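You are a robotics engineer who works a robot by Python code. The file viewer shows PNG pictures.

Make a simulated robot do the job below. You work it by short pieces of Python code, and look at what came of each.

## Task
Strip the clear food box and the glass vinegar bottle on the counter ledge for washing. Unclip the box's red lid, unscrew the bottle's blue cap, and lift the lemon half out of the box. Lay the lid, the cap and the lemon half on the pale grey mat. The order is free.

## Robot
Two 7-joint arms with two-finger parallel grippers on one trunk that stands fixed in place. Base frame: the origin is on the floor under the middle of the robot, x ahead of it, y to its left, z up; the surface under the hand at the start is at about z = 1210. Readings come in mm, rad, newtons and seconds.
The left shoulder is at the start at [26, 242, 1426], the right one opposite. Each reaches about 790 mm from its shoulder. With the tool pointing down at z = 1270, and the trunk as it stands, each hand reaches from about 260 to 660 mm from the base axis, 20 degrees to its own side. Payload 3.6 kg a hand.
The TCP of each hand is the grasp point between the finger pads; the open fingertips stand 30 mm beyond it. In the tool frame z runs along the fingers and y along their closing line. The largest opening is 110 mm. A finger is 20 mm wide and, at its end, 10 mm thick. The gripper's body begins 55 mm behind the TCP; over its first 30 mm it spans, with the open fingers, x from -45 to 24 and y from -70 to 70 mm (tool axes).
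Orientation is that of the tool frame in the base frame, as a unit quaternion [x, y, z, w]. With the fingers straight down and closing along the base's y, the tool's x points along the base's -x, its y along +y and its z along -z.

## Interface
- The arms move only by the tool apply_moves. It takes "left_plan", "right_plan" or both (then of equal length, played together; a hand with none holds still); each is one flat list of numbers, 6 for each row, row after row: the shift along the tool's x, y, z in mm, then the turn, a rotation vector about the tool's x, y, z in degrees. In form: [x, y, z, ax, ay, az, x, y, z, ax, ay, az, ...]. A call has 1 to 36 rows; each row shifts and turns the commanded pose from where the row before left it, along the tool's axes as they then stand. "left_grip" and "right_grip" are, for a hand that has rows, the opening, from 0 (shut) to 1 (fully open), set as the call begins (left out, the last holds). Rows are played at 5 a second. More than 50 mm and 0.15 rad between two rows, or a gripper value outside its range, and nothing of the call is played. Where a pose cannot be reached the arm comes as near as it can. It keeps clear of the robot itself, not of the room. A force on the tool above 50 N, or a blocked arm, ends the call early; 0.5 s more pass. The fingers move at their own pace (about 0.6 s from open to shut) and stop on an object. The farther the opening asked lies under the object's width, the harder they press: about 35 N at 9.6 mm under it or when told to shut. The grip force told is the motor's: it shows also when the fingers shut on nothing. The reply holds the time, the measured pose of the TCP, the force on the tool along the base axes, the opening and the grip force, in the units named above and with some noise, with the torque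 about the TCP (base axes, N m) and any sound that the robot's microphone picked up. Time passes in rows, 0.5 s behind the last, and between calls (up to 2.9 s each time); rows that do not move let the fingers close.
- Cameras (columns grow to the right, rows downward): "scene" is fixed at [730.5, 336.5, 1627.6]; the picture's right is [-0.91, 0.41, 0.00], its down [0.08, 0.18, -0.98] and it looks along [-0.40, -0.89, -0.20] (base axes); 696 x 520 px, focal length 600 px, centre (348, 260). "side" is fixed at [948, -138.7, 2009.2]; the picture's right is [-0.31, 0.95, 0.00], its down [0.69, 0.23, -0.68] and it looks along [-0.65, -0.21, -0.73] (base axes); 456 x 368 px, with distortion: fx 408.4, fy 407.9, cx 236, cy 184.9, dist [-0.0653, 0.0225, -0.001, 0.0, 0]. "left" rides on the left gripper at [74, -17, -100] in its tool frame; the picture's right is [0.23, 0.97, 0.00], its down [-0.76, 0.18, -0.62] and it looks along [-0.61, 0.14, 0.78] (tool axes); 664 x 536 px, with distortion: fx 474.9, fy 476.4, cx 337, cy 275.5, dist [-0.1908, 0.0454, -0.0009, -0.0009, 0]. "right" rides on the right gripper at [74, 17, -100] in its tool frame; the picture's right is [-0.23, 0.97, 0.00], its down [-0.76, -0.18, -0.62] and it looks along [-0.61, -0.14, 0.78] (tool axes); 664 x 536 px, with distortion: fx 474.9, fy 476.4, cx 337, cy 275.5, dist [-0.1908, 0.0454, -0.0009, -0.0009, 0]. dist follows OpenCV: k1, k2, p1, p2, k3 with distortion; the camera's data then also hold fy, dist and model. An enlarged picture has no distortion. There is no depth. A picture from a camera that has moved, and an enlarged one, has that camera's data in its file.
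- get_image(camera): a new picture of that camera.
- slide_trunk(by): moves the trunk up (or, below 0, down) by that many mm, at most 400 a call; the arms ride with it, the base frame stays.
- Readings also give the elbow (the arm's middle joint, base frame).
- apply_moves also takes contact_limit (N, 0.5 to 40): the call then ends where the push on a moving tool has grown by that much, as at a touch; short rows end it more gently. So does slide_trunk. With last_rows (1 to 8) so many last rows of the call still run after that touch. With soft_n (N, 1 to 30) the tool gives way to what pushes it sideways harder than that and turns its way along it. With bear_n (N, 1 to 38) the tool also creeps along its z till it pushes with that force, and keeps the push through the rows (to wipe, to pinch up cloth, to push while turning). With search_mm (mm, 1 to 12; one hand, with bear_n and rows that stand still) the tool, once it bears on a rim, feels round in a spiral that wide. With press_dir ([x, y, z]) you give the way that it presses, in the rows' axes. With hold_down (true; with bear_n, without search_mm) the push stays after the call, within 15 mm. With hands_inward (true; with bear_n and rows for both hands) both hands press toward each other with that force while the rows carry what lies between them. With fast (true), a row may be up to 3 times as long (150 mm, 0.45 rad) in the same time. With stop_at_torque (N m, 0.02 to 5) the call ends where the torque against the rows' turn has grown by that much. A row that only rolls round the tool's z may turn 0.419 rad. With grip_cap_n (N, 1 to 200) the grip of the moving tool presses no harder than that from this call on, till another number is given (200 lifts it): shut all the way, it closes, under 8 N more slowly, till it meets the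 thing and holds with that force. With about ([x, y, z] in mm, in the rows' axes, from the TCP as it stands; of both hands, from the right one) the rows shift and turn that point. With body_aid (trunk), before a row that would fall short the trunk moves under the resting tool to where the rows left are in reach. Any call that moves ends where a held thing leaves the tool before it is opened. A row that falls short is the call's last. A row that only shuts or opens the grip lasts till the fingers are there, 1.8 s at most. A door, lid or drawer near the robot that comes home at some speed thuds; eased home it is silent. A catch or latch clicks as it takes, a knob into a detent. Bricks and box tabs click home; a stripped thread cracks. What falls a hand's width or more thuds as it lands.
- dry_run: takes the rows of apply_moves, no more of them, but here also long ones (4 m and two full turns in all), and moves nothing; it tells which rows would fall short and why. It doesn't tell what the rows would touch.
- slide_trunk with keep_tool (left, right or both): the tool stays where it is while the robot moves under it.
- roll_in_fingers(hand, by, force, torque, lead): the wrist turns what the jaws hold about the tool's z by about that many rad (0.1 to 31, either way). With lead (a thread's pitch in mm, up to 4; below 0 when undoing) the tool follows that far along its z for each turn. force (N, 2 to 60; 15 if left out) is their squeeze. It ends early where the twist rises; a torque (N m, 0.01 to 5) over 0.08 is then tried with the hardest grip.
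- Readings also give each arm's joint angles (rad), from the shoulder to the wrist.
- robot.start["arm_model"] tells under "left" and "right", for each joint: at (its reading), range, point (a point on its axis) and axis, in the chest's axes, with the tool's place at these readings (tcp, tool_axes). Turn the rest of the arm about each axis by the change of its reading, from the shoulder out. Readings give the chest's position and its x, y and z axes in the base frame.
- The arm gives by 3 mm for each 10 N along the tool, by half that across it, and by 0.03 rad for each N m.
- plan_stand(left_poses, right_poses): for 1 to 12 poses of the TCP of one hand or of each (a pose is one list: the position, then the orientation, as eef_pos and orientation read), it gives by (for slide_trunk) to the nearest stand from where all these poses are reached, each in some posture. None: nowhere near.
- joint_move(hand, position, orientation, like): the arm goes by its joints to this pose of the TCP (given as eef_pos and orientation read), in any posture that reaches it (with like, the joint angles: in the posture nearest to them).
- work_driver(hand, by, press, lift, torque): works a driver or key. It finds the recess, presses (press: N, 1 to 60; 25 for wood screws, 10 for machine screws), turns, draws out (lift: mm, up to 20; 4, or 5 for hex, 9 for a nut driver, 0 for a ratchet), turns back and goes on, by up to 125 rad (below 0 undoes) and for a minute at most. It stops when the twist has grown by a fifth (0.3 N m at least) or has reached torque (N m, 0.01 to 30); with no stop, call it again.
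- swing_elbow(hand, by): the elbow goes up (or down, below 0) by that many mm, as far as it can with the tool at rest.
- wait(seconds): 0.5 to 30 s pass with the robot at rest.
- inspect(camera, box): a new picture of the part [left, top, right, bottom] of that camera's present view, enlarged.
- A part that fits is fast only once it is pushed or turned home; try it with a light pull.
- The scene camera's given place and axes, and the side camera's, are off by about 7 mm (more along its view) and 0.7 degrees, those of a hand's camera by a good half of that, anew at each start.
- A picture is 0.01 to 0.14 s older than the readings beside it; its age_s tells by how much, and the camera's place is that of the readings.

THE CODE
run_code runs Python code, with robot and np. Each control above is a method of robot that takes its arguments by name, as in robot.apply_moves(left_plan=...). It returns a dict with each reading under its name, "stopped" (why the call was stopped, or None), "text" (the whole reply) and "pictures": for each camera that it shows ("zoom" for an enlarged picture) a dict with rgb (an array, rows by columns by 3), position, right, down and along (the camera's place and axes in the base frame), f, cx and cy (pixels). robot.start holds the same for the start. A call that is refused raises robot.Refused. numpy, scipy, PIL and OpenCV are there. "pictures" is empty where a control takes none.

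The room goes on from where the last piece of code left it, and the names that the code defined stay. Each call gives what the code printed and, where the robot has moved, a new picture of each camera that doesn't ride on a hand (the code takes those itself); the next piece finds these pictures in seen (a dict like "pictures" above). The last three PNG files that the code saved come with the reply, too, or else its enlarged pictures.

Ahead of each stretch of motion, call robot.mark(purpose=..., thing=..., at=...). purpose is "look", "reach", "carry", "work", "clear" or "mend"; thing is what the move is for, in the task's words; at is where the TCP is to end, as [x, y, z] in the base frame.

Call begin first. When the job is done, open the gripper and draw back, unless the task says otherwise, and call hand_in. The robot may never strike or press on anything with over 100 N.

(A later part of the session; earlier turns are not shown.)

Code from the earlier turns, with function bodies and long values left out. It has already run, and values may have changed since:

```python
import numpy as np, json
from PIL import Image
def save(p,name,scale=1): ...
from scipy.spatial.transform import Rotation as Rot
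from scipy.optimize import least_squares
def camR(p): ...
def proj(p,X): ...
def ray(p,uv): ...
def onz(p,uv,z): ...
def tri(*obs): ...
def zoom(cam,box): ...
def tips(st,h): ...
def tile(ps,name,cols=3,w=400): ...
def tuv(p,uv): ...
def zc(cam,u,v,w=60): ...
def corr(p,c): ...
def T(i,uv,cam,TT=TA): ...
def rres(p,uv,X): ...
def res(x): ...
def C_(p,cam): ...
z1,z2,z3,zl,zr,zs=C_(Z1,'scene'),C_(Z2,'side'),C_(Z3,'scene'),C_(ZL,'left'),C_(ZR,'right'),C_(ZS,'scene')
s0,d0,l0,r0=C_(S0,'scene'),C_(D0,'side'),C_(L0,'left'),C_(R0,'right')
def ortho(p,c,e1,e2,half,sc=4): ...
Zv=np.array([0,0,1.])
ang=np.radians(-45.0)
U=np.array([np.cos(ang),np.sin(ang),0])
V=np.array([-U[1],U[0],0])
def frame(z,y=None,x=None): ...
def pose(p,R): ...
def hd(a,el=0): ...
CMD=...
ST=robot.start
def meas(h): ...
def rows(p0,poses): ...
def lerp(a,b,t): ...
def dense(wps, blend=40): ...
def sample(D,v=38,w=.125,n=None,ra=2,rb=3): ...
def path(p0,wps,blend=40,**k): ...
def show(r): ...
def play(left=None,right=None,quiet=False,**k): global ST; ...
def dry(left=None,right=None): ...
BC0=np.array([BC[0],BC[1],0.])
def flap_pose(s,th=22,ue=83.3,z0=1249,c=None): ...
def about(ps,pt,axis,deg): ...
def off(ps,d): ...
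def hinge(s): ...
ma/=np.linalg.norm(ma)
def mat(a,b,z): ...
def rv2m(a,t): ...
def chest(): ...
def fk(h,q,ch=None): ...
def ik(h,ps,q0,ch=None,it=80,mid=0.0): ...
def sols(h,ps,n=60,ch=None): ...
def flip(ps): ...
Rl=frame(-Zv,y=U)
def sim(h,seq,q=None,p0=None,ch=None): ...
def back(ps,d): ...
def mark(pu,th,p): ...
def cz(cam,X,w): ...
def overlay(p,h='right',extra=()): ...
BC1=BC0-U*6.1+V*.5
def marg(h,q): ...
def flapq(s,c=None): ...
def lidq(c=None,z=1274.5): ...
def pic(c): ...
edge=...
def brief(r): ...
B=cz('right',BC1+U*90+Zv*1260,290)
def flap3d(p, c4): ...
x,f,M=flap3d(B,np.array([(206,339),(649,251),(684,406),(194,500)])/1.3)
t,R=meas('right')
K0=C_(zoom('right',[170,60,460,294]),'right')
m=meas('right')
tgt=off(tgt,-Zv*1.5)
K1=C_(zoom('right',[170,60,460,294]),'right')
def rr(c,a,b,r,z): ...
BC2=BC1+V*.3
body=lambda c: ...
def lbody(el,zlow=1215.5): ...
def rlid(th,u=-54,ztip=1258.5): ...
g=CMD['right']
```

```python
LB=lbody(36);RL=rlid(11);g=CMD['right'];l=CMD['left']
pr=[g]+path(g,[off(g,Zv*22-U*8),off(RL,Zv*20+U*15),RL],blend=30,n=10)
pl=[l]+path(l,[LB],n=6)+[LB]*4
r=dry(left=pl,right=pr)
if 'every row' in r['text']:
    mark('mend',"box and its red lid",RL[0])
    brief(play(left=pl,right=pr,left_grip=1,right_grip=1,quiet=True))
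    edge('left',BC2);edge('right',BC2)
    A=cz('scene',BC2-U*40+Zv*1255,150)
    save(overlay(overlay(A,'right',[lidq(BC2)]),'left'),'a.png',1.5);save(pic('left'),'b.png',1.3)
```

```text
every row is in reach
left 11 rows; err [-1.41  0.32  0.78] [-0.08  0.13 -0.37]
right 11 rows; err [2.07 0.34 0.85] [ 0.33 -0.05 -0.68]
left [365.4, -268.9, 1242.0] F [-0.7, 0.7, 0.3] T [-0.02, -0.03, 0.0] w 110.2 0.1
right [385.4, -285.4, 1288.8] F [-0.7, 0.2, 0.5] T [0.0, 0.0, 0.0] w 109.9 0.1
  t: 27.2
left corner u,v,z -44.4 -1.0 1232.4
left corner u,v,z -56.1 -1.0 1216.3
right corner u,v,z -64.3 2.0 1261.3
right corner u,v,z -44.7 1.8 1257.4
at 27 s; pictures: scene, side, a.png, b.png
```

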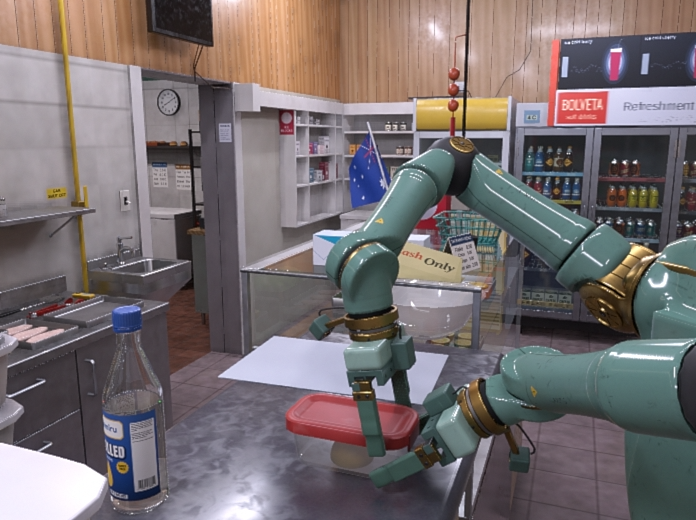

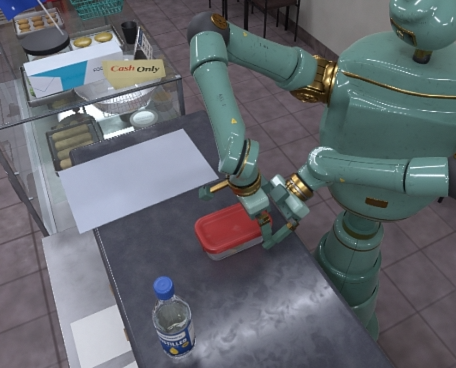

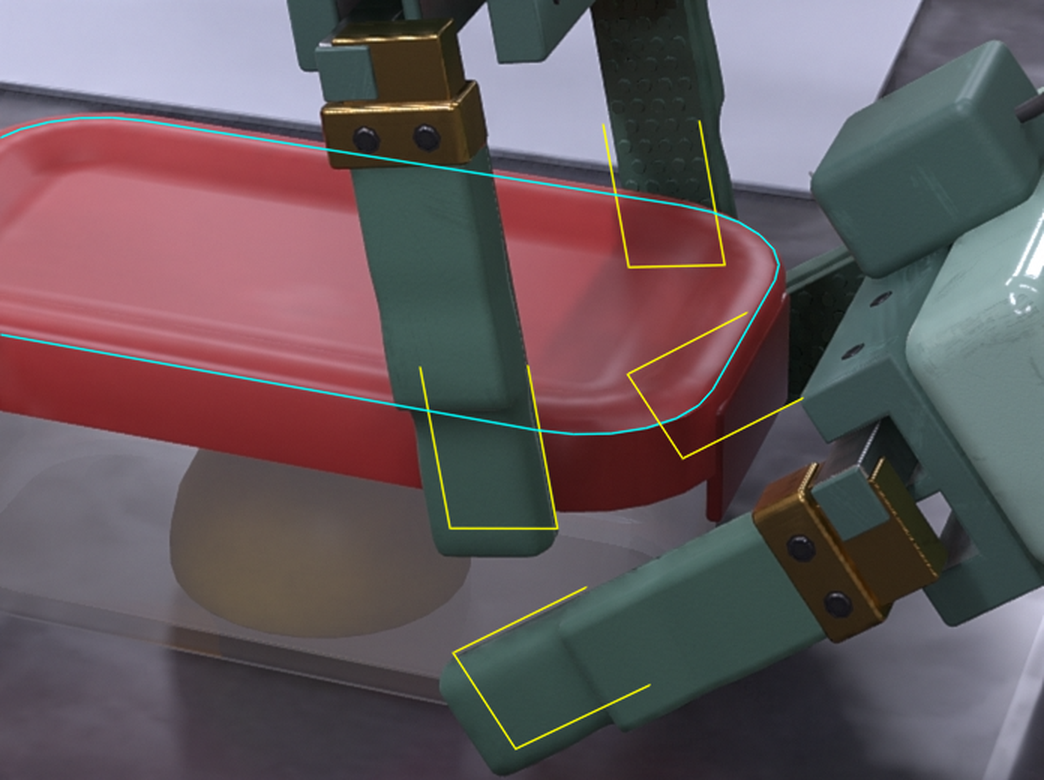

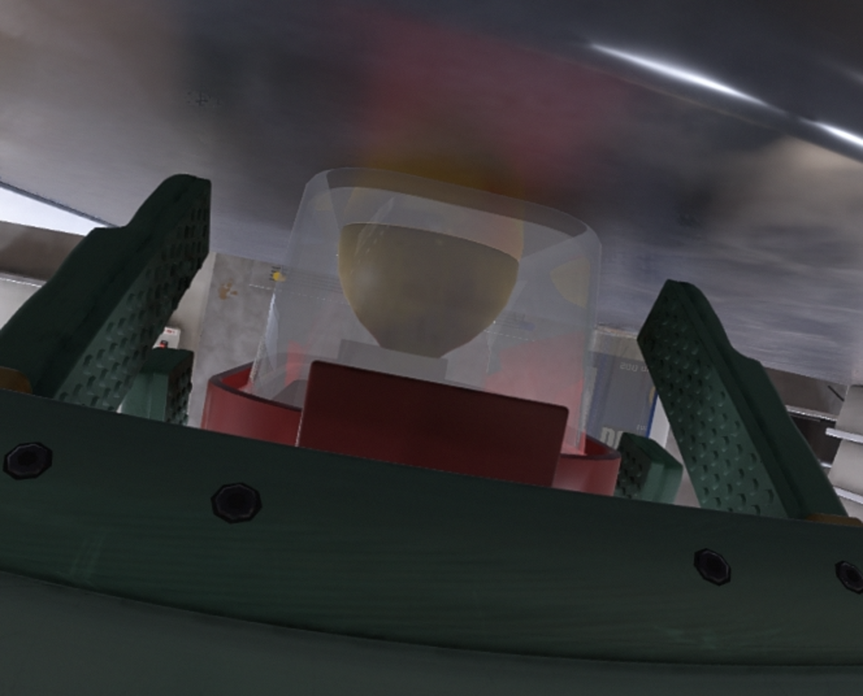

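```python
CMD['right']=meas('right');CMD['left']=meas('left')
l=off(CMD['left'],U*1.0+V*1.0-Zv*.5);g=off(CMD['right'],-V*1.7-U*2)
mark('work',"box's red lid",g[0]+Zv*14)
brief(play(left=[l,l],right=[g,g],left_grip=0,right_grip=0,quiet=True))
pv=BC2+U*80+Zv*1271
if 70<ST['left_width']<88 and ST['right_width']>93:
    aa=[.6,1.4,2.3,3.2,4.1,4.8]
    brief(play(right=[about(g,pv,V,a) for a in aa],left=[off(l,-Zv*a*.6) for a in aa],quiet=True))
A=cz('scene',BC2+Zv*1255,170)
save(A,'a.png',1.5);save(pic('left'),'b.png',1.3)
```

```text
left 2 rows; err [ 0.19 -0.1   0.7 ] [-0.09  0.04 -0.05]
right 2 rows; err [-0.38 -0.71 -0.5 ] [ 0.13 -0.31  0.12]
left [367.0, -269.0, 1242.2] F [-2.2, -1.3, 1.4] T [-0.04, 0.0, 0.01] w 76.0 34.9
right [382.4, -285.9, 1288.3] F [1.8, 0.1, 0.5] T [-0.02, -0.06, 0.03] w 96.9 35.1
  t: 28.3
  heard: pop
left 6 rows; err [-0.11  0.3   3.38] [-0.35 -0.3  -0.35]
right 6 rows; err [-0.86  0.07 -0.38] [-0.07 -0.06  0.31]
left [366.7, -268.6, 1242.0] F [-4.7, 0.7, 8.3] T [-0.11, -0.04, -0.02] w 76.0 34.8
right [383.3, -286.5, 1299.3] F [3.7, -1.8, -0.2] T [-0.03, -0.06, 0.05] w 96.9 35.6
  t: 30.0
at 30 s; pictures: scene, side, a.png, b.png
```

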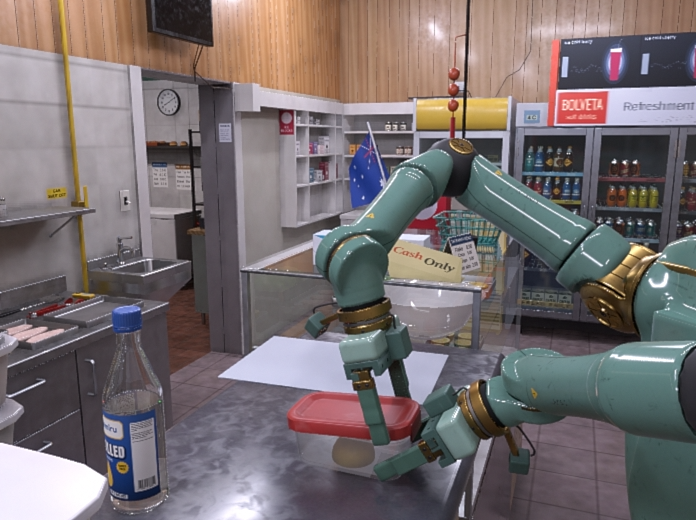

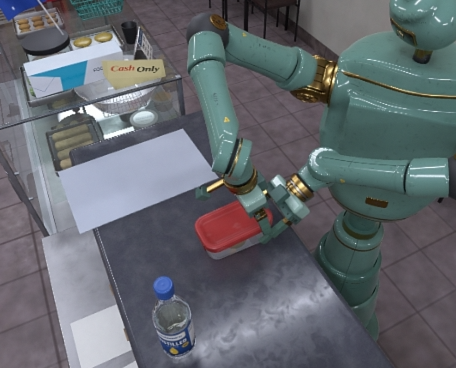

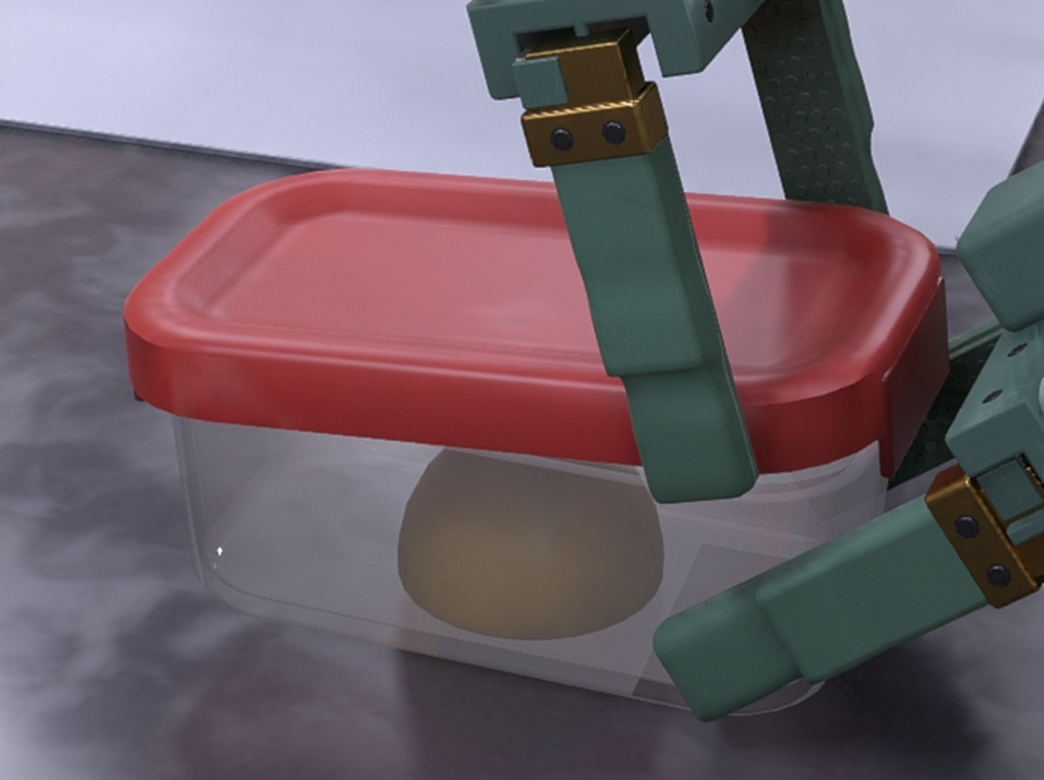

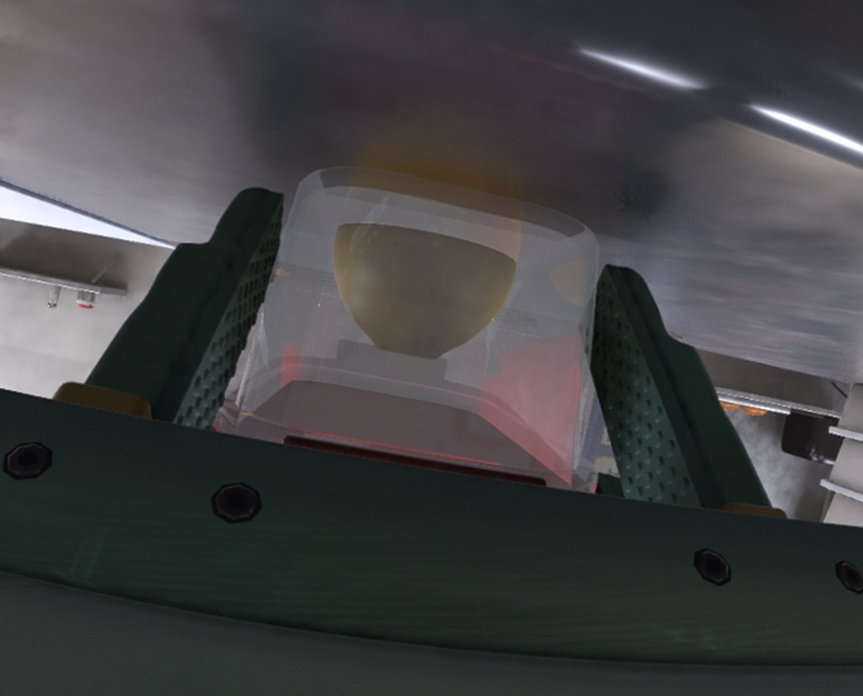

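```python
gl=(np.array([382.4,-285.9,1288.3]),g[1])   # hand pose with the lid level on the box
c0=CMD['right']
lidc=mat(165,165,0);Qm=Rot.from_rotvec(Zv*(np.arctan2(ma[1],ma[0])-ang))
place=(lidc+Qm.apply(gl[0]-BC2)-Zv*38.9,Qm*gl[1]);print(place[0])
mark('carry',"box's red lid",place[0])
up=(c0[0]+Zv*24+U*2,lerp(c0,gl,.5)[1])
brief(play(right=path(c0,[up],n=4,ra=3,rb=0),quiet=True))
save(cz('scene',BC2+Zv*1265,170),'a.png',1.3)
pr=path(CMD['right'],[(up[0]+Zv*22+U*10-V*8,gl[1]),off(place,Zv*75),off(place,Zv*5)],blend=45,v=36)
print(len(pr));dry(right=pr)
for ps in pr: print(((ps[0]-BC2)@U).round(),((ps[0]-BC2)@V).round(),(ps[0][2]-37.9).round(),end=' | ')
```

```text
[ 212.74 -621.81 1249.4 ]
right 4 rows; err [-2.48 -1.82 -1.98] [-0.13  0.13  0.41]
left [367.0, -268.7, 1242.0] F [-3.2, -0.7, 7.7] T [-0.09, -0.01, -0.05] w 76.0 35.0
right [383.1, -289.8, 1321.7] F [-0.3, -0.2, -0.8] T [0.0, 0.04, -0.03] w 96.9 34.9
  t: 31.3
15
every row is in reach
-42.0 -4.0 1296.0 | -33.0 -22.0 1305.0 | -23.0 -56.0 1305.0 | -12.0 -90.0 1303.0 | -2.0 -124.0 1301.0 | 8.0 -158.0 1299.0 | 18.0 -192.0 1297.0 | 28.0 -226.0 1295.0 | 38.0 -259.0 1293.0 | 48.0 -293.0 1290.0 | 58.0 -327.0 1288.0 | 66.0 -355.0 1269.0 | 67.0 -358.0 1243.0 | 67.0 -358.0 1225.0 | 67.0 -358.0 1216.0 |
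at 31 s; pictures: scene, side, a.png
```

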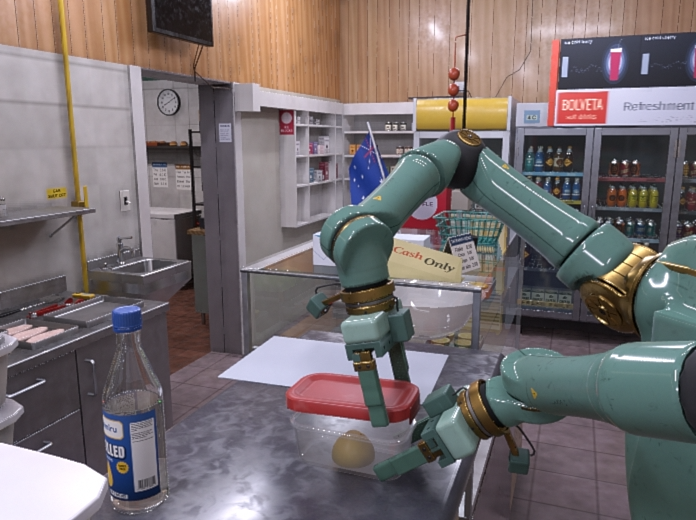

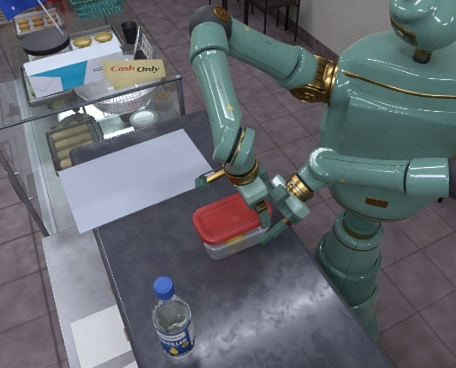

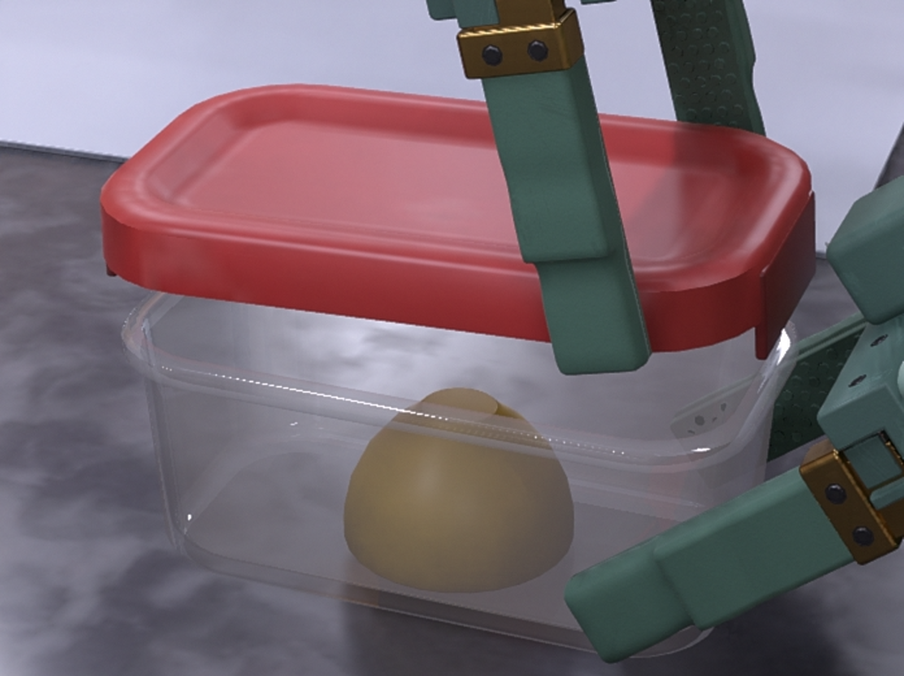

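```python
print('display corner',tri((s0,(480,289)),(d0,(450/2.5,195/2.5))))
CMD['right']=meas('right')
pr=path(CMD['right'],[(up[0]+Zv*22+U*10-V*10,gl[1]),off(place,Zv*60),off(place,Zv*5)],blend=45,v=36)
brief(play(right=pr,quiet=True))
g=CMD['right']=meas('right')
dz=g[0][2]-place[0][2]+2.5
brief(play(right=[off(g,-Zv*dz*k/4) for k in(1,2,3,4)],contact_limit=3.5,quiet=True))
save(cz('scene',lidc+Zv*1225,150),'a.png',1.3)
LA=cz('scene',BC2+Zv*1240,110);LBz=cz('side',BC2+Zv*1240,90);LC=cz('left',BC2+Zv*1232,220)
save(LBz,'b.png',2);save(LC,'c.png',1.3)
```

```text
display corner (array([ -18.4, -635.7, 1326.4]), [2.7, 2.7])
right 15 rows; err [0.66 2.21 0.1 ] [ 0.02 -0.48 -0.21]
left [367.4, -270.4, 1241.3] F [-1.9, 0.3, 8.4] T [-0.13, -0.06, -0.03] w 76.0 35.1
right [213.4, -619.6, 1254.5] F [0.1, 0.0, -1.1] T [0.01, 0.03, 0.04] w 96.9 34.8
  t: 35.4
right 4 rows; err [-0.4 -1.2  4.1] [0.04 0.11 0.  ]
t 36.8 stopped stopped in row 4 (right hand): the force on the tool changed by as much as was asked; the commanded pose now lies on the row's line, as far along as the tool got
  left_eef_pos: [367.8, -270.5, 1241.3]
  left_orientation: [0.342, 0.821, -0.178, 0.422]
  left_force: [-0.4, 1.0, 1.7]
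  left_wrist_torque: [0.01, -0.01, 0.0]
  left_width: 76.0
  left_gripper_force: 35.2
  left_joint angles: [1.733, -0.356, -1.911, 1.555, -2.786, 1.105, -1.813]
  left_elbow: [307.5, 106.2, 1452.6]
  right_eef_pos: [213.0, -620.8, 1251.0]
  right_orientation: [0.925, -0.368, -0.087, -0.04]
  right_force: [0.8, 0.5, 1.0]
  right_wrist_torque: [0.0, 0.07, -0.01]
  right_width: 96.9
  right_gripper_force: 34.7
  right_joint angles: [0.422, 2.037, -0.89, 1.611, -1.503, 1.583, -0.087]
  right_elbow: [-5.0, -530.4, 1543.6]
  right joints allow a turn about the tool's z of: [3.142, -2.793]
  chest position: [6.4, 0.4, 1424.8]
  stopped in row 4 (right hand): the force on the tool changed by as much as was asked; the commanded pose now lies on the row's line, as far along as the tool got
left [367.8, -270.5, 1241.3] F [-0.4, 1.0, 1.7] T [0.01, -0.01, 0.0] w 76.0 35.2
right [213.0, -620.8, 1251.0] F [0.8, 0.5, 1.0] T [0.0, 0.07, -0.01] w 96.9 34.7
  t: 36.8
  stopped in row 4 (right hand): the force on the tool changed by as much as was asked; the commanded pose now lies on the row's line, as far along as the tool got
at 37 s; pictures: scene, side, a.png, b.png, c.png
```

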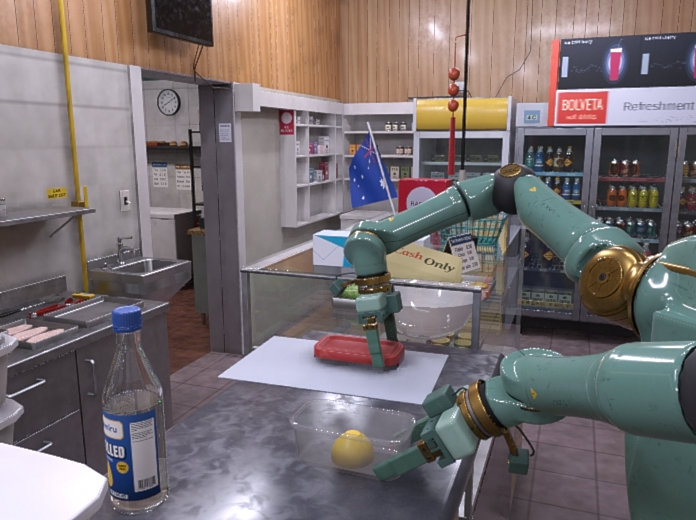

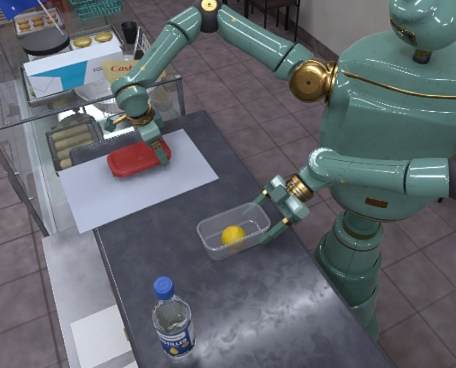

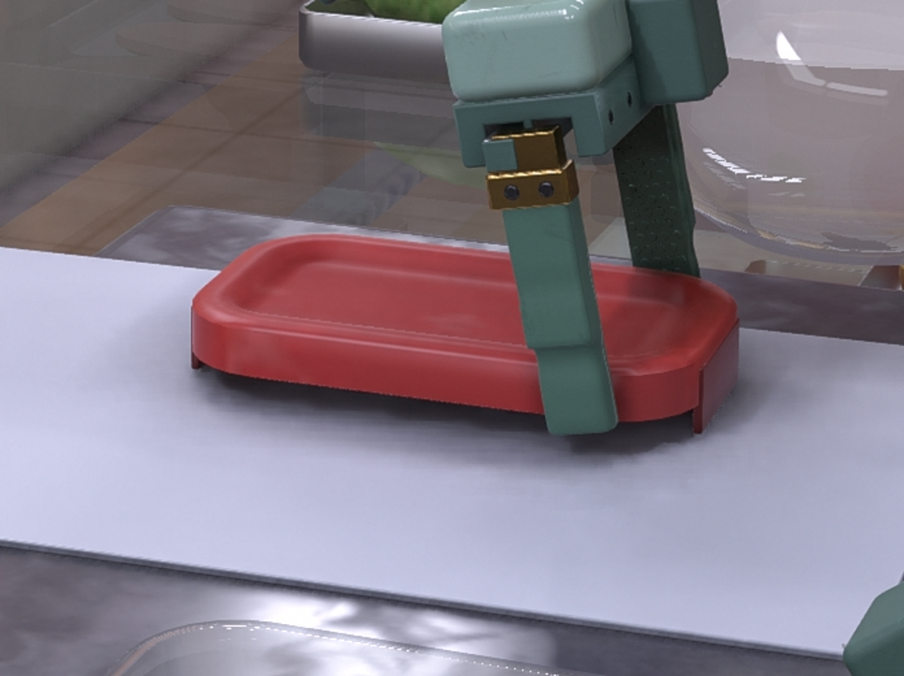

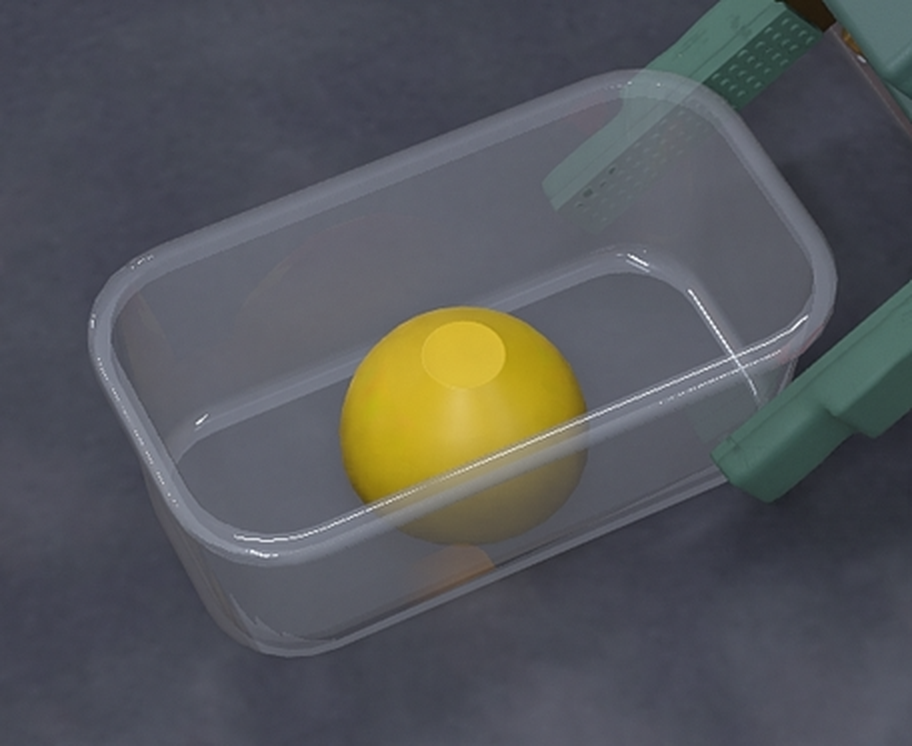

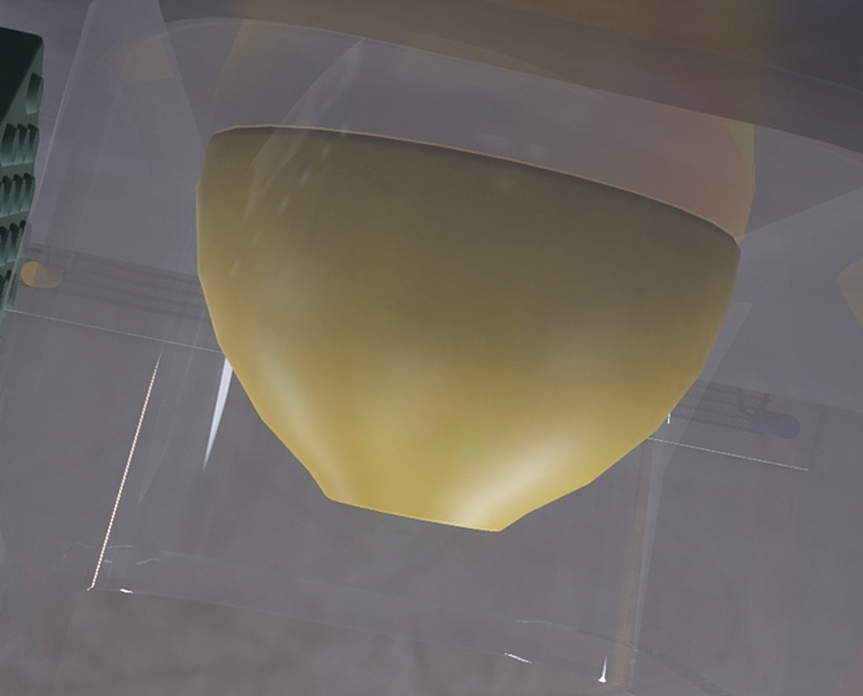

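```python
top,e=tri((LBz,(463/2,354/2)),(LC,(415/1.3,513/1.3)));print(top,e,(top-BC2)@U,(top-BC2)@V)
def circ(c,r,z): return [np.array([c[0]+r*np.cos(t),c[1]+r*np.sin(t),z]) for t in np.linspace(0,2*np.pi,40)]
o,d=ray(LC,(476/1.3,188/1.3));print(o+d*((top-o)@U)/(d@U));o,d=ray(LC,(415/1.3,513/1.3));print(o+d*((top-o)@U)/(d@U))
LM=BC2-U*.8
ex=[circ(LM,27.2,1213),circ(LM,8.7,1248.5),rr(BC2,79,45.5,24,1269)]
save(overlay(LA,extra=ex),'a.png',1.3);save(overlay(LBz,extra=ex),'b.png',2);save(overlay(LC,extra=ex),'c.png',1.3)
```

```text
[ 418.8 -320.3 1249. ] [0.4, 0.4] -0.4151391556301814 0.6427429314466092
[ 418.88 -320.22 1213.76]
[ 419.   -320.1  1248.76]
at 37 s; pictures: a.png, b.png, c.png
```

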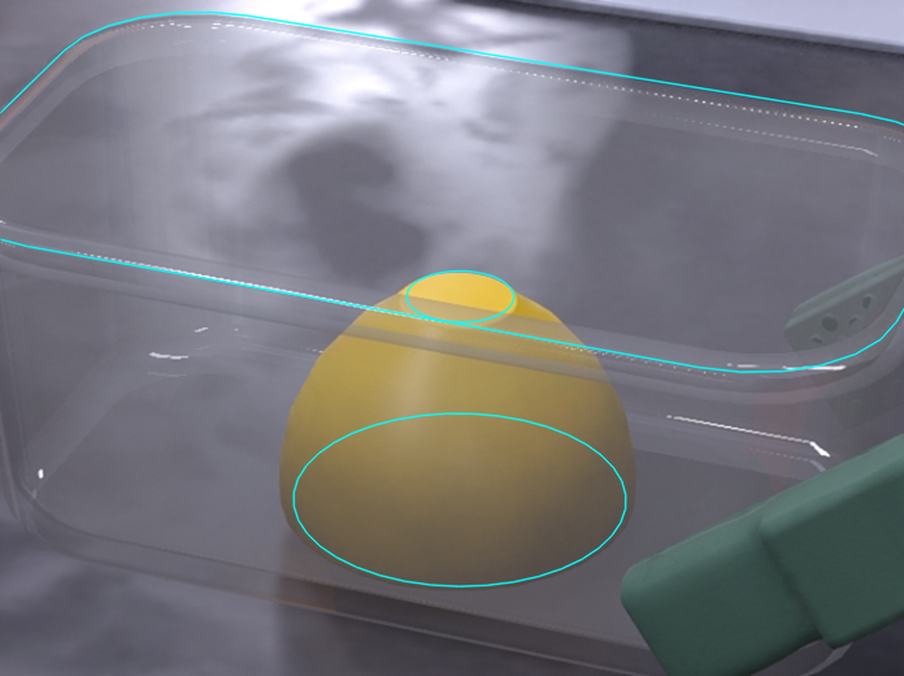

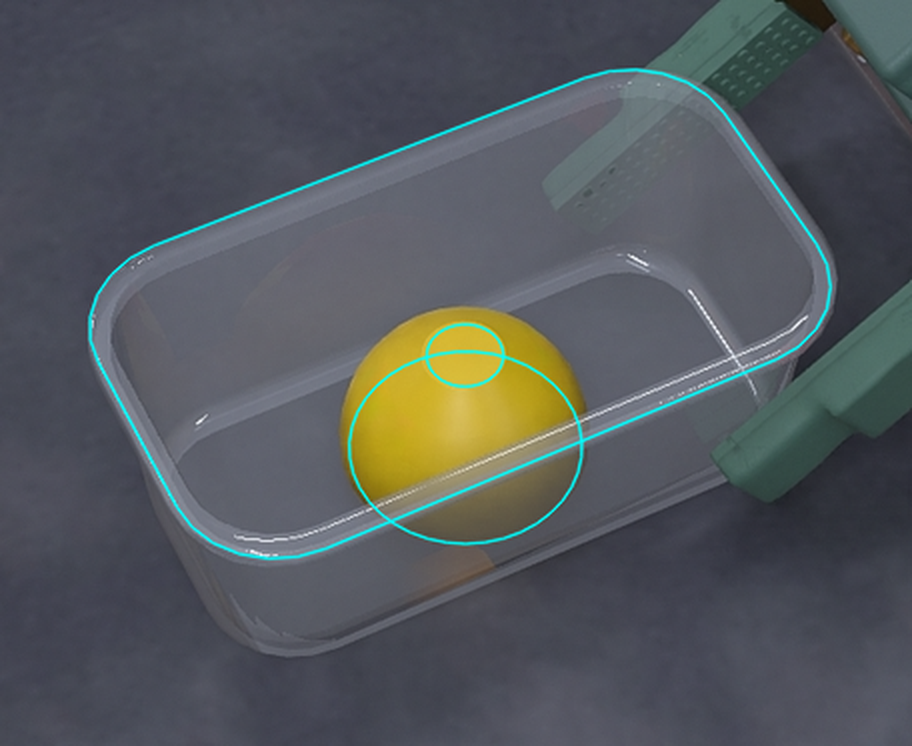

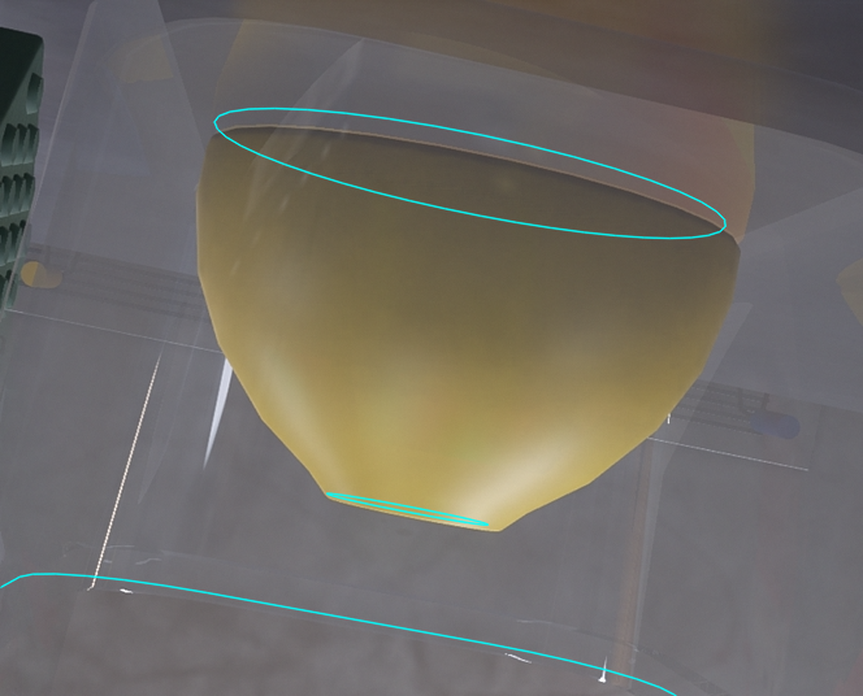

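```python
g=CMD['right']=meas('right')
LM=BC2-U*.4+V*.5;gL=(LM+Zv*1248,Rl)
u1=off(g,Zv*32)
mark('clear',"box's red lid",u1[0])
play(right=[g,off(g,Zv*4),off(g,Zv*16),u1],right_grip=1,quiet=True)
pr=path(u1,[(u1[0]+Zv*35+V*40,lerp(u1,gL,.12)[1]),off(gL,Zv*92),gL],blend=30,v=38,w=.135,rb=4)
r=dry(right=pr);print(len(pr))
if 'every row' in r['text']:
    mark('reach',"lemon half",gL[0])
    brief(play(right=pr,right_grip=.72,quiet=True))
    save(overlay(cz('scene',BC2+Zv*1250,150)),'a.png',1.3);save(pic('left'),'b.png',1.5)
```

```text
right 4 rows; err [-0.1  0.4 -1.3] [0. 0. 0.]
every row is in reach
17
right 17 rows; err [ 1.39  1.41 -0.8 ] [-0.03  0.36  0.28]
left [368.1, -268.4, 1240.5] F [0.7, 0.4, 1.9] T [-0.01, -0.02, 0.0] w 76.0 35.2
right [420.1, -319.0, 1247.2] F [0.0, -0.3, -0.3] T [0.01, 0.01, 0.0] w 79.0 0.1
  t: 42.5
at 43 s; pictures: scene, side, a.png, b.png
```

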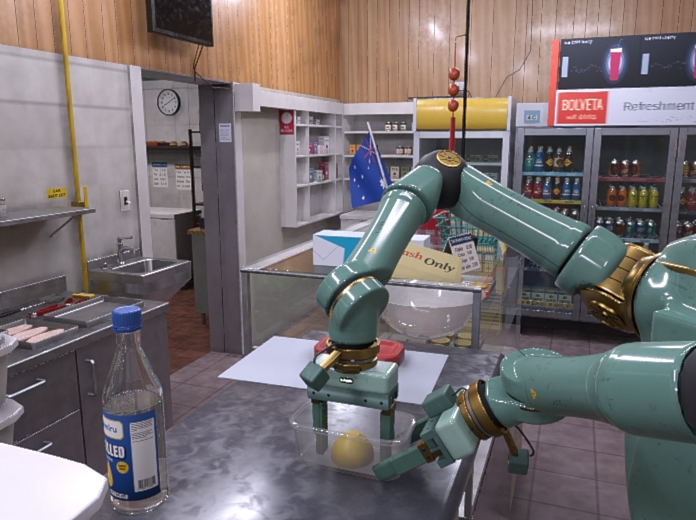

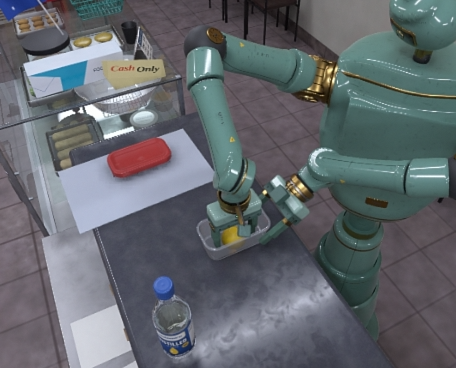

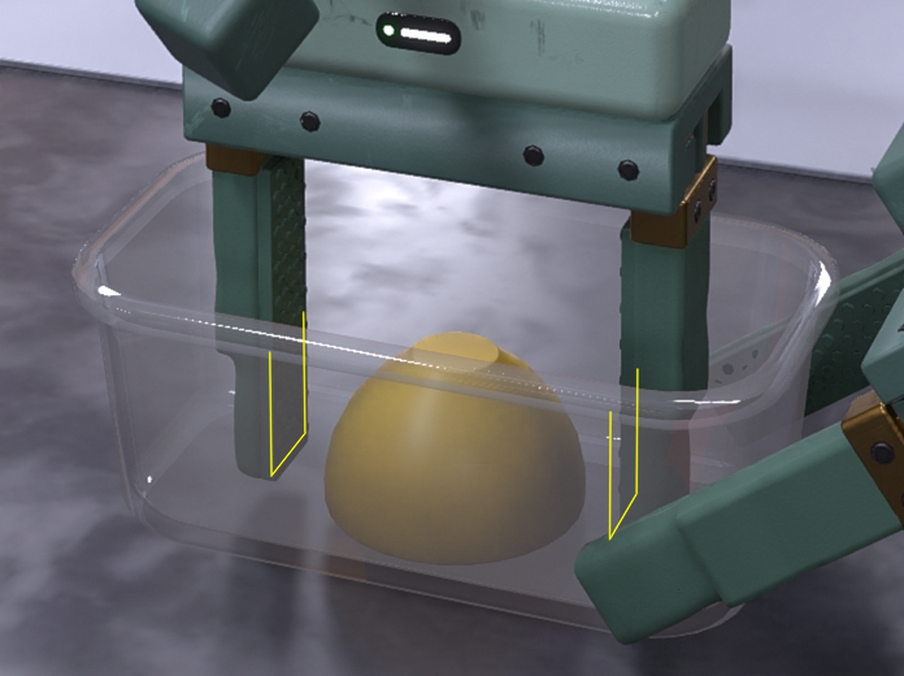

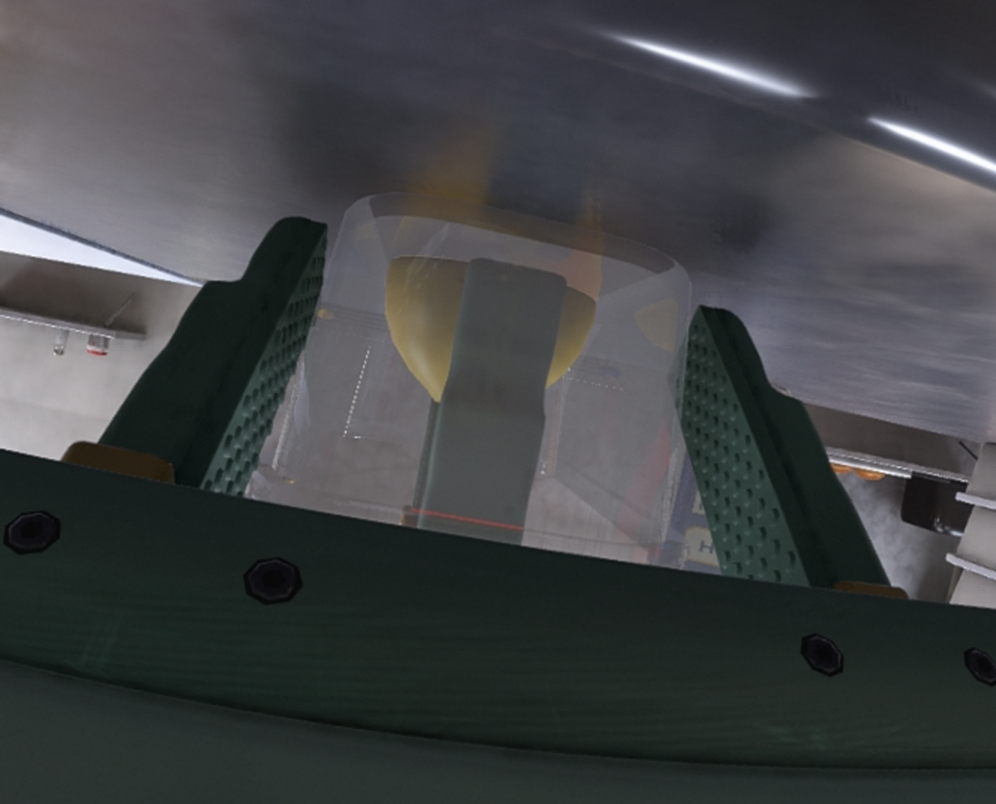

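```python
g=CMD['right']=meas('right');g=off(g,-V*1.5)
brief(play(right=[g],right_grip=0,grip_cap_n=16,quiet=True))
if 50<ST['right_width']<62:
    g=CMD['right']=meas('right')
    pL=(mat(105,62,g[0][2]-1.5),Rot.from_rotvec(Zv*np.radians(-15))*Rl)
    mark('carry','lemon half',pL[0])
    pr=path(g,[off(g,Zv*92),off(pL,Zv*60),off(pL,Zv*4)],blend=25,v=32)
    brief(play(right=pr,quiet=True))
    if not ST['stopped'] and ST['right_width']>50:
        g=CMD['right']=meas('right');dz=g[0][2]-pL[0][2]+3
        r=robot.apply_moves(right_plan=rows(g,[off(g,-Zv*dz*k/4) for k in(1,2,3,4)]),contact_limit=3);ST=r;brief(r);CMD['right']=meas('right')
    save(cz('scene',pL[0]-Zv*10,120),'a.png',1.3)
```

```text
right 1 rows; err [-0.54  0.16 -2.3 ] [ 0.04 -0.11 -0.  ]
left [368.1, -268.4, 1240.5] F [0.7, 0.2, 1.5] T [-0.01, -0.04, 0.06] w 76.0 35.3
right [418.5, -319.9, 1244.9] F [0.8, -0.2, 0.3] T [-0.01, 0.0, -0.02] w 58.9 0.7
  t: 43.7
right 15 rows; err [-2.61  0.63  1.2 ] [-0.11 -0.03 -0.09]
left [367.9, -268.5, 1240.5] F [0.0, 1.0, 1.3] T [-0.05, 0.0, 0.05] w 76.0 35.1
right [273.3, -538.3, 1248.6] F [0.4, -0.2, 0.0] T [0.02, 0.03, -0.01] w 54.5 14.5
  t: 47.1
left [367.9, -268.4, 1240.5] F [-0.3, -0.1, 1.7] T [0.01, -0.04, 0.02] w 76.0 34.8
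right [275.2, -538.2, 1244.6] F [-0.7, 0.5, -0.7] T [-0.02, 0.0, -0.01] w 54.5 14.1
  t: 48.4
  stopped in row 4 (right hand): the force on the tool changed by as much as was asked; the commanded pose now lies on the row's line, as far along as the tool got
at 48 s; pictures: scene, side, a.png
```

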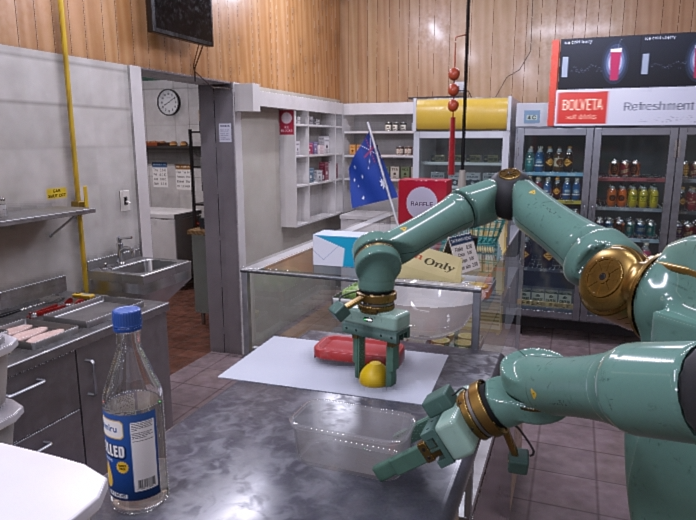

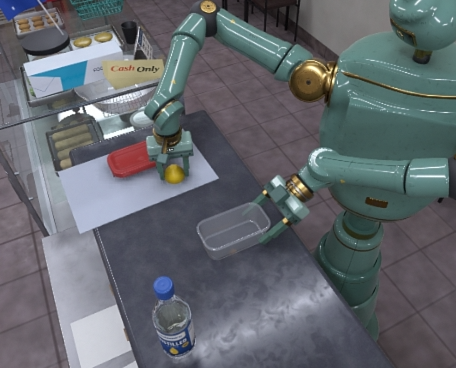

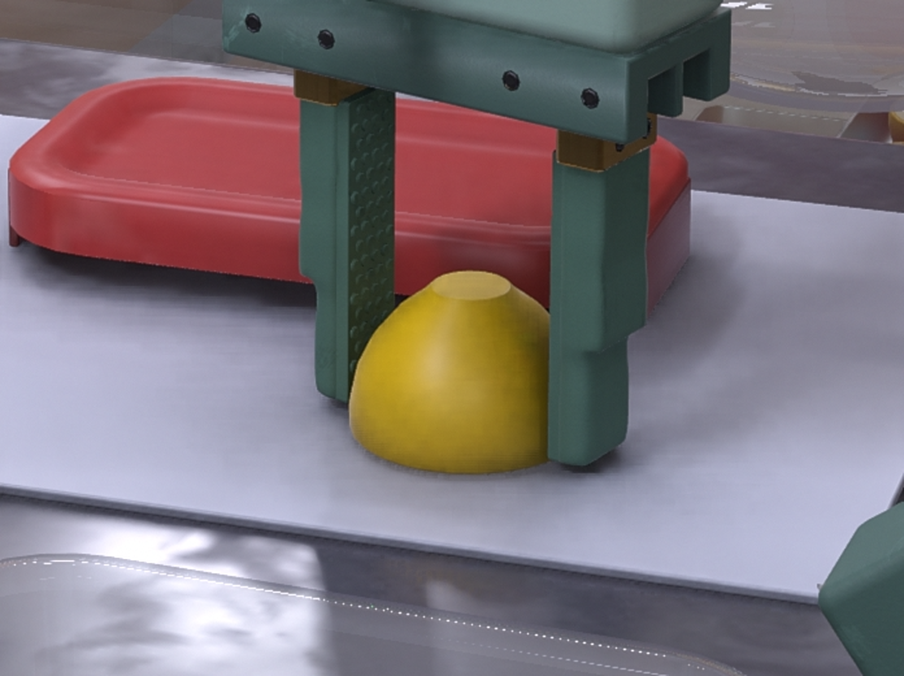

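```python
for z in(1210,1300,1400,1450,1500): print(z,onz(s0,(107,480),z).round(),proj(d0,onz(s0,(107,480),z)).round(),onz(s0,(23,408),z).round(),proj(d0,onz(s0,(23,408),z)).round())
B0=np.array([687.1,-344.7,0])
qL=np.array(ST['left_joint angles']);qR=np.array(ST['right_joint angles'])
def lhold(H,head,el,z=1295,short=10):
    zt=hd(head,el);return (np.array([H[0],H[1],z])-zt*short,frame(zt,x=-Zv))
def rcap(H,head,th,z=1436,short=19):
    zt=hd(head,90-th);return (np.array([H[0],H[1],z])-zt*short,frame(zt,x=hd(head)))
for H in[(540,-190),(555,-215),(530,-160),(510,-150)]:
    print(H)
    for head in(-45,-30,-15):
        for el in(25,32):
            q=qL.copy();ps=lhold(H,head,el)
            for t in np.linspace(0,1,8)[1:]: q,e=ik('left',lerp(meas('left'),ps,t),q,it=60,mid=.08)
            print('  ',head,el,q,round(e,3),round(marg('left',q),2))
    q=qR.copy();a=meas('right')
    for ps in[rcap(B0,-9,42),rcap(H,-9,42),rcap(H,-9,0),off(rcap(H,-9,0),Zv*35)]:
        for t in np.linspace(0,1,8)[1:]: q,e=ik('right',lerp(a,ps,t),q,it=60,mid=.05)
        a=ps;print('   R',q,round(e,3),fk('right',q)[2][3].round())
```

```text
1210 [ 722. -404. 1210.] [[144. 350.]] [ 831. -682. 1210.] [[ -8. 356.]]
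1300 [ 724. -244. 1300.] [[220. 362.]] [ 810. -462. 1300.] [[ 81. 368.]]
1400 [ 727.  -66. 1400.] [[334. 378.]] [ 787. -218. 1400.] [[219. 385.]]
1450 [ 728.   24. 1450.] [[409. 388.]] [ 775.  -96. 1450.] [[311. 395.]]
1500 [ 730.  113. 1500.] [[500. 399.]] [ 764.   26. 1500.] [[423. 406.]]
(540, -190)
   -45 25 [ 1.69 -0.02 -1.85  1.42 -2.78  0.7  -1.92] 0.0 0.08
   -45 32 [ 1.81 -0.07 -1.94  1.36 -2.44  0.64 -2.05] 0.0 0.33
   -30 25 [ 1.85 -0.18 -2.04  1.4  -2.82  0.96 -1.61] 0.0 0.05
   -30 32 [ 1.87 -0.19 -2.01  1.34 -2.56  0.91 -1.81] 0.0 0.21
   -15 25 [ 1.92 -0.36 -2.12  1.29 -2.69  1.19 -1.56] 0.0 0.04
   -15 32 [ 1.91 -0.34 -2.05  1.23 -2.52  1.16 -1.73] 0.0 0.06
   R [-1.06  2.55  1.17  1.   -1.9   1.25  0.24] 0.0 [ 272. -394. 1545.]
   R [-0.74  2.55  1.04  1.81 -2.06  1.4   0.94] 0.0 [ 224. -396. 1613.]
   R [-1.13  2.55  1.88  1.3  -2.43  2.48  0.03] 0.181 [ 272. -393. 1546.]
   R [-1.13  2.55  1.77  1.11 -2.24  2.39  0.14] 0.403 [ 274. -393. 1544.]
(555, -215)
   -45 25 [ 1.69 -0.12 -1.87  1.25 -2.69  0.62 -1.96] 0.0 0.18
   -45 32 [ 1.79 -0.17 -1.95  1.18 -2.31  0.59 -2.15] 0.0 0.23
   -30 25 [ 1.81 -0.27 -2.03  1.23 -2.74  0.89 -1.68] 0.0 0.12
   -30 32 [ 1.83 -0.28 -1.99  1.16 -2.47  0.87 -1.91] 0.0 0.12
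   -15 25 [ 1.73 -0.38 -1.93  1.09 -2.82  1.24 -1.81] 0.0 0.02
   -15 32 [ 1.71 -0.38 -1.85  1.02 -2.69  1.25 -1.98] 0.0 0.02
   R [-1.06  2.55  1.17  1.   -1.9   1.25  0.24] 0.0 [ 272. -394. 1545.]
   R [-0.69  2.54  0.94  1.76 -1.98  1.29  0.9 ] 0.0 [ 215. -399. 1619.]
   R [-1.13  2.55  1.52  1.2  -2.06  2.21  0.06] 0.416 [ 277. -392. 1537.]
   R [-0.96  2.55  1.3   1.08 -1.79  2.11  0.15] 0.343 [ 258. -393. 1573.]
(530, -160)
   -45 25 [ 1.68  0.09 -1.83  1.56 -2.84  0.75 -1.93] 0.0 0.02
   -45 32 [ 1.81  0.04 -1.92  1.51 -2.54  0.69 -2.01] 0.0 0.33
   -30 25 [ 1.98 -0.15 -2.16  1.56 -2.84  0.93 -1.4 ] 0.0 0.02
   -30 32 [ 1.9  -0.1  -2.01  1.5  -2.63  0.95 -1.74] 0.0 0.23
   -15 25 [ 1.98 -0.28 -2.14  1.46 -2.73  1.22 -1.47] 0.0 0.12
   -15 32 [ 1.97 -0.25 -2.08  1.41 -2.56  1.18 -1.64] 0.0 0.15
   R [-1.06  2.55  1.17  1.   -1.9   1.25  0.24] 0.0 [ 272. -394. 1545.]
   R [-0.95  2.54  1.35  1.82 -2.3   1.7   0.87] 0.0 [ 256. -393. 1575.]
   R [-0.95  2.54  1.36  1.21 -1.74  2.01  0.4 ] 0.45 [ 255. -393. 1576.]
   R [-0.95  2.54  1.38  1.15 -1.74  2.07  0.38] 0.477 [ 254. -393. 1578.]
(510, -150)
   -45 25 [ 1.6   0.16 -1.71  1.66 -2.84  0.87 -2.11] 0.034 0.02
   -45 32 [ 1.82  0.08 -1.91  1.63 -2.62  0.76 -1.96] 0.0 0.24
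   -30 25 [ 2.22 -0.3  -2.38  1.66 -2.84  0.83 -0.97] 0.002 0.02
   -30 32 [ 1.94 -0.07 -2.02  1.62 -2.68  1.01 -1.68] 0.0 0.18
   -15 25 [ 2.03 -0.26 -2.15  1.57 -2.76  1.27 -1.41] 0.0 0.11
   -15 32 [ 2.01 -0.23 -2.08  1.53 -2.59  1.22 -1.57] 0.0 0.17
   R [-1.06  2.55  1.17  1.   -1.9   1.25  0.24] 0.0 [ 272. -394. 1545.]
   R [-0.95  2.55  1.38  1.89 -2.32  1.76  0.9 ] 0.0 [ 255. -393. 1576.]
   R [-0.95  2.55  1.42  1.28 -1.78  2.05  0.44] 0.437 [ 254. -392. 1578.]
   R [-0.94  2.55  1.44  1.22 -1.78  2.1   0.41] 0.446 [ 253. -392. 1580.]
at 48 s; pictures: none, as the robot has not moved
```

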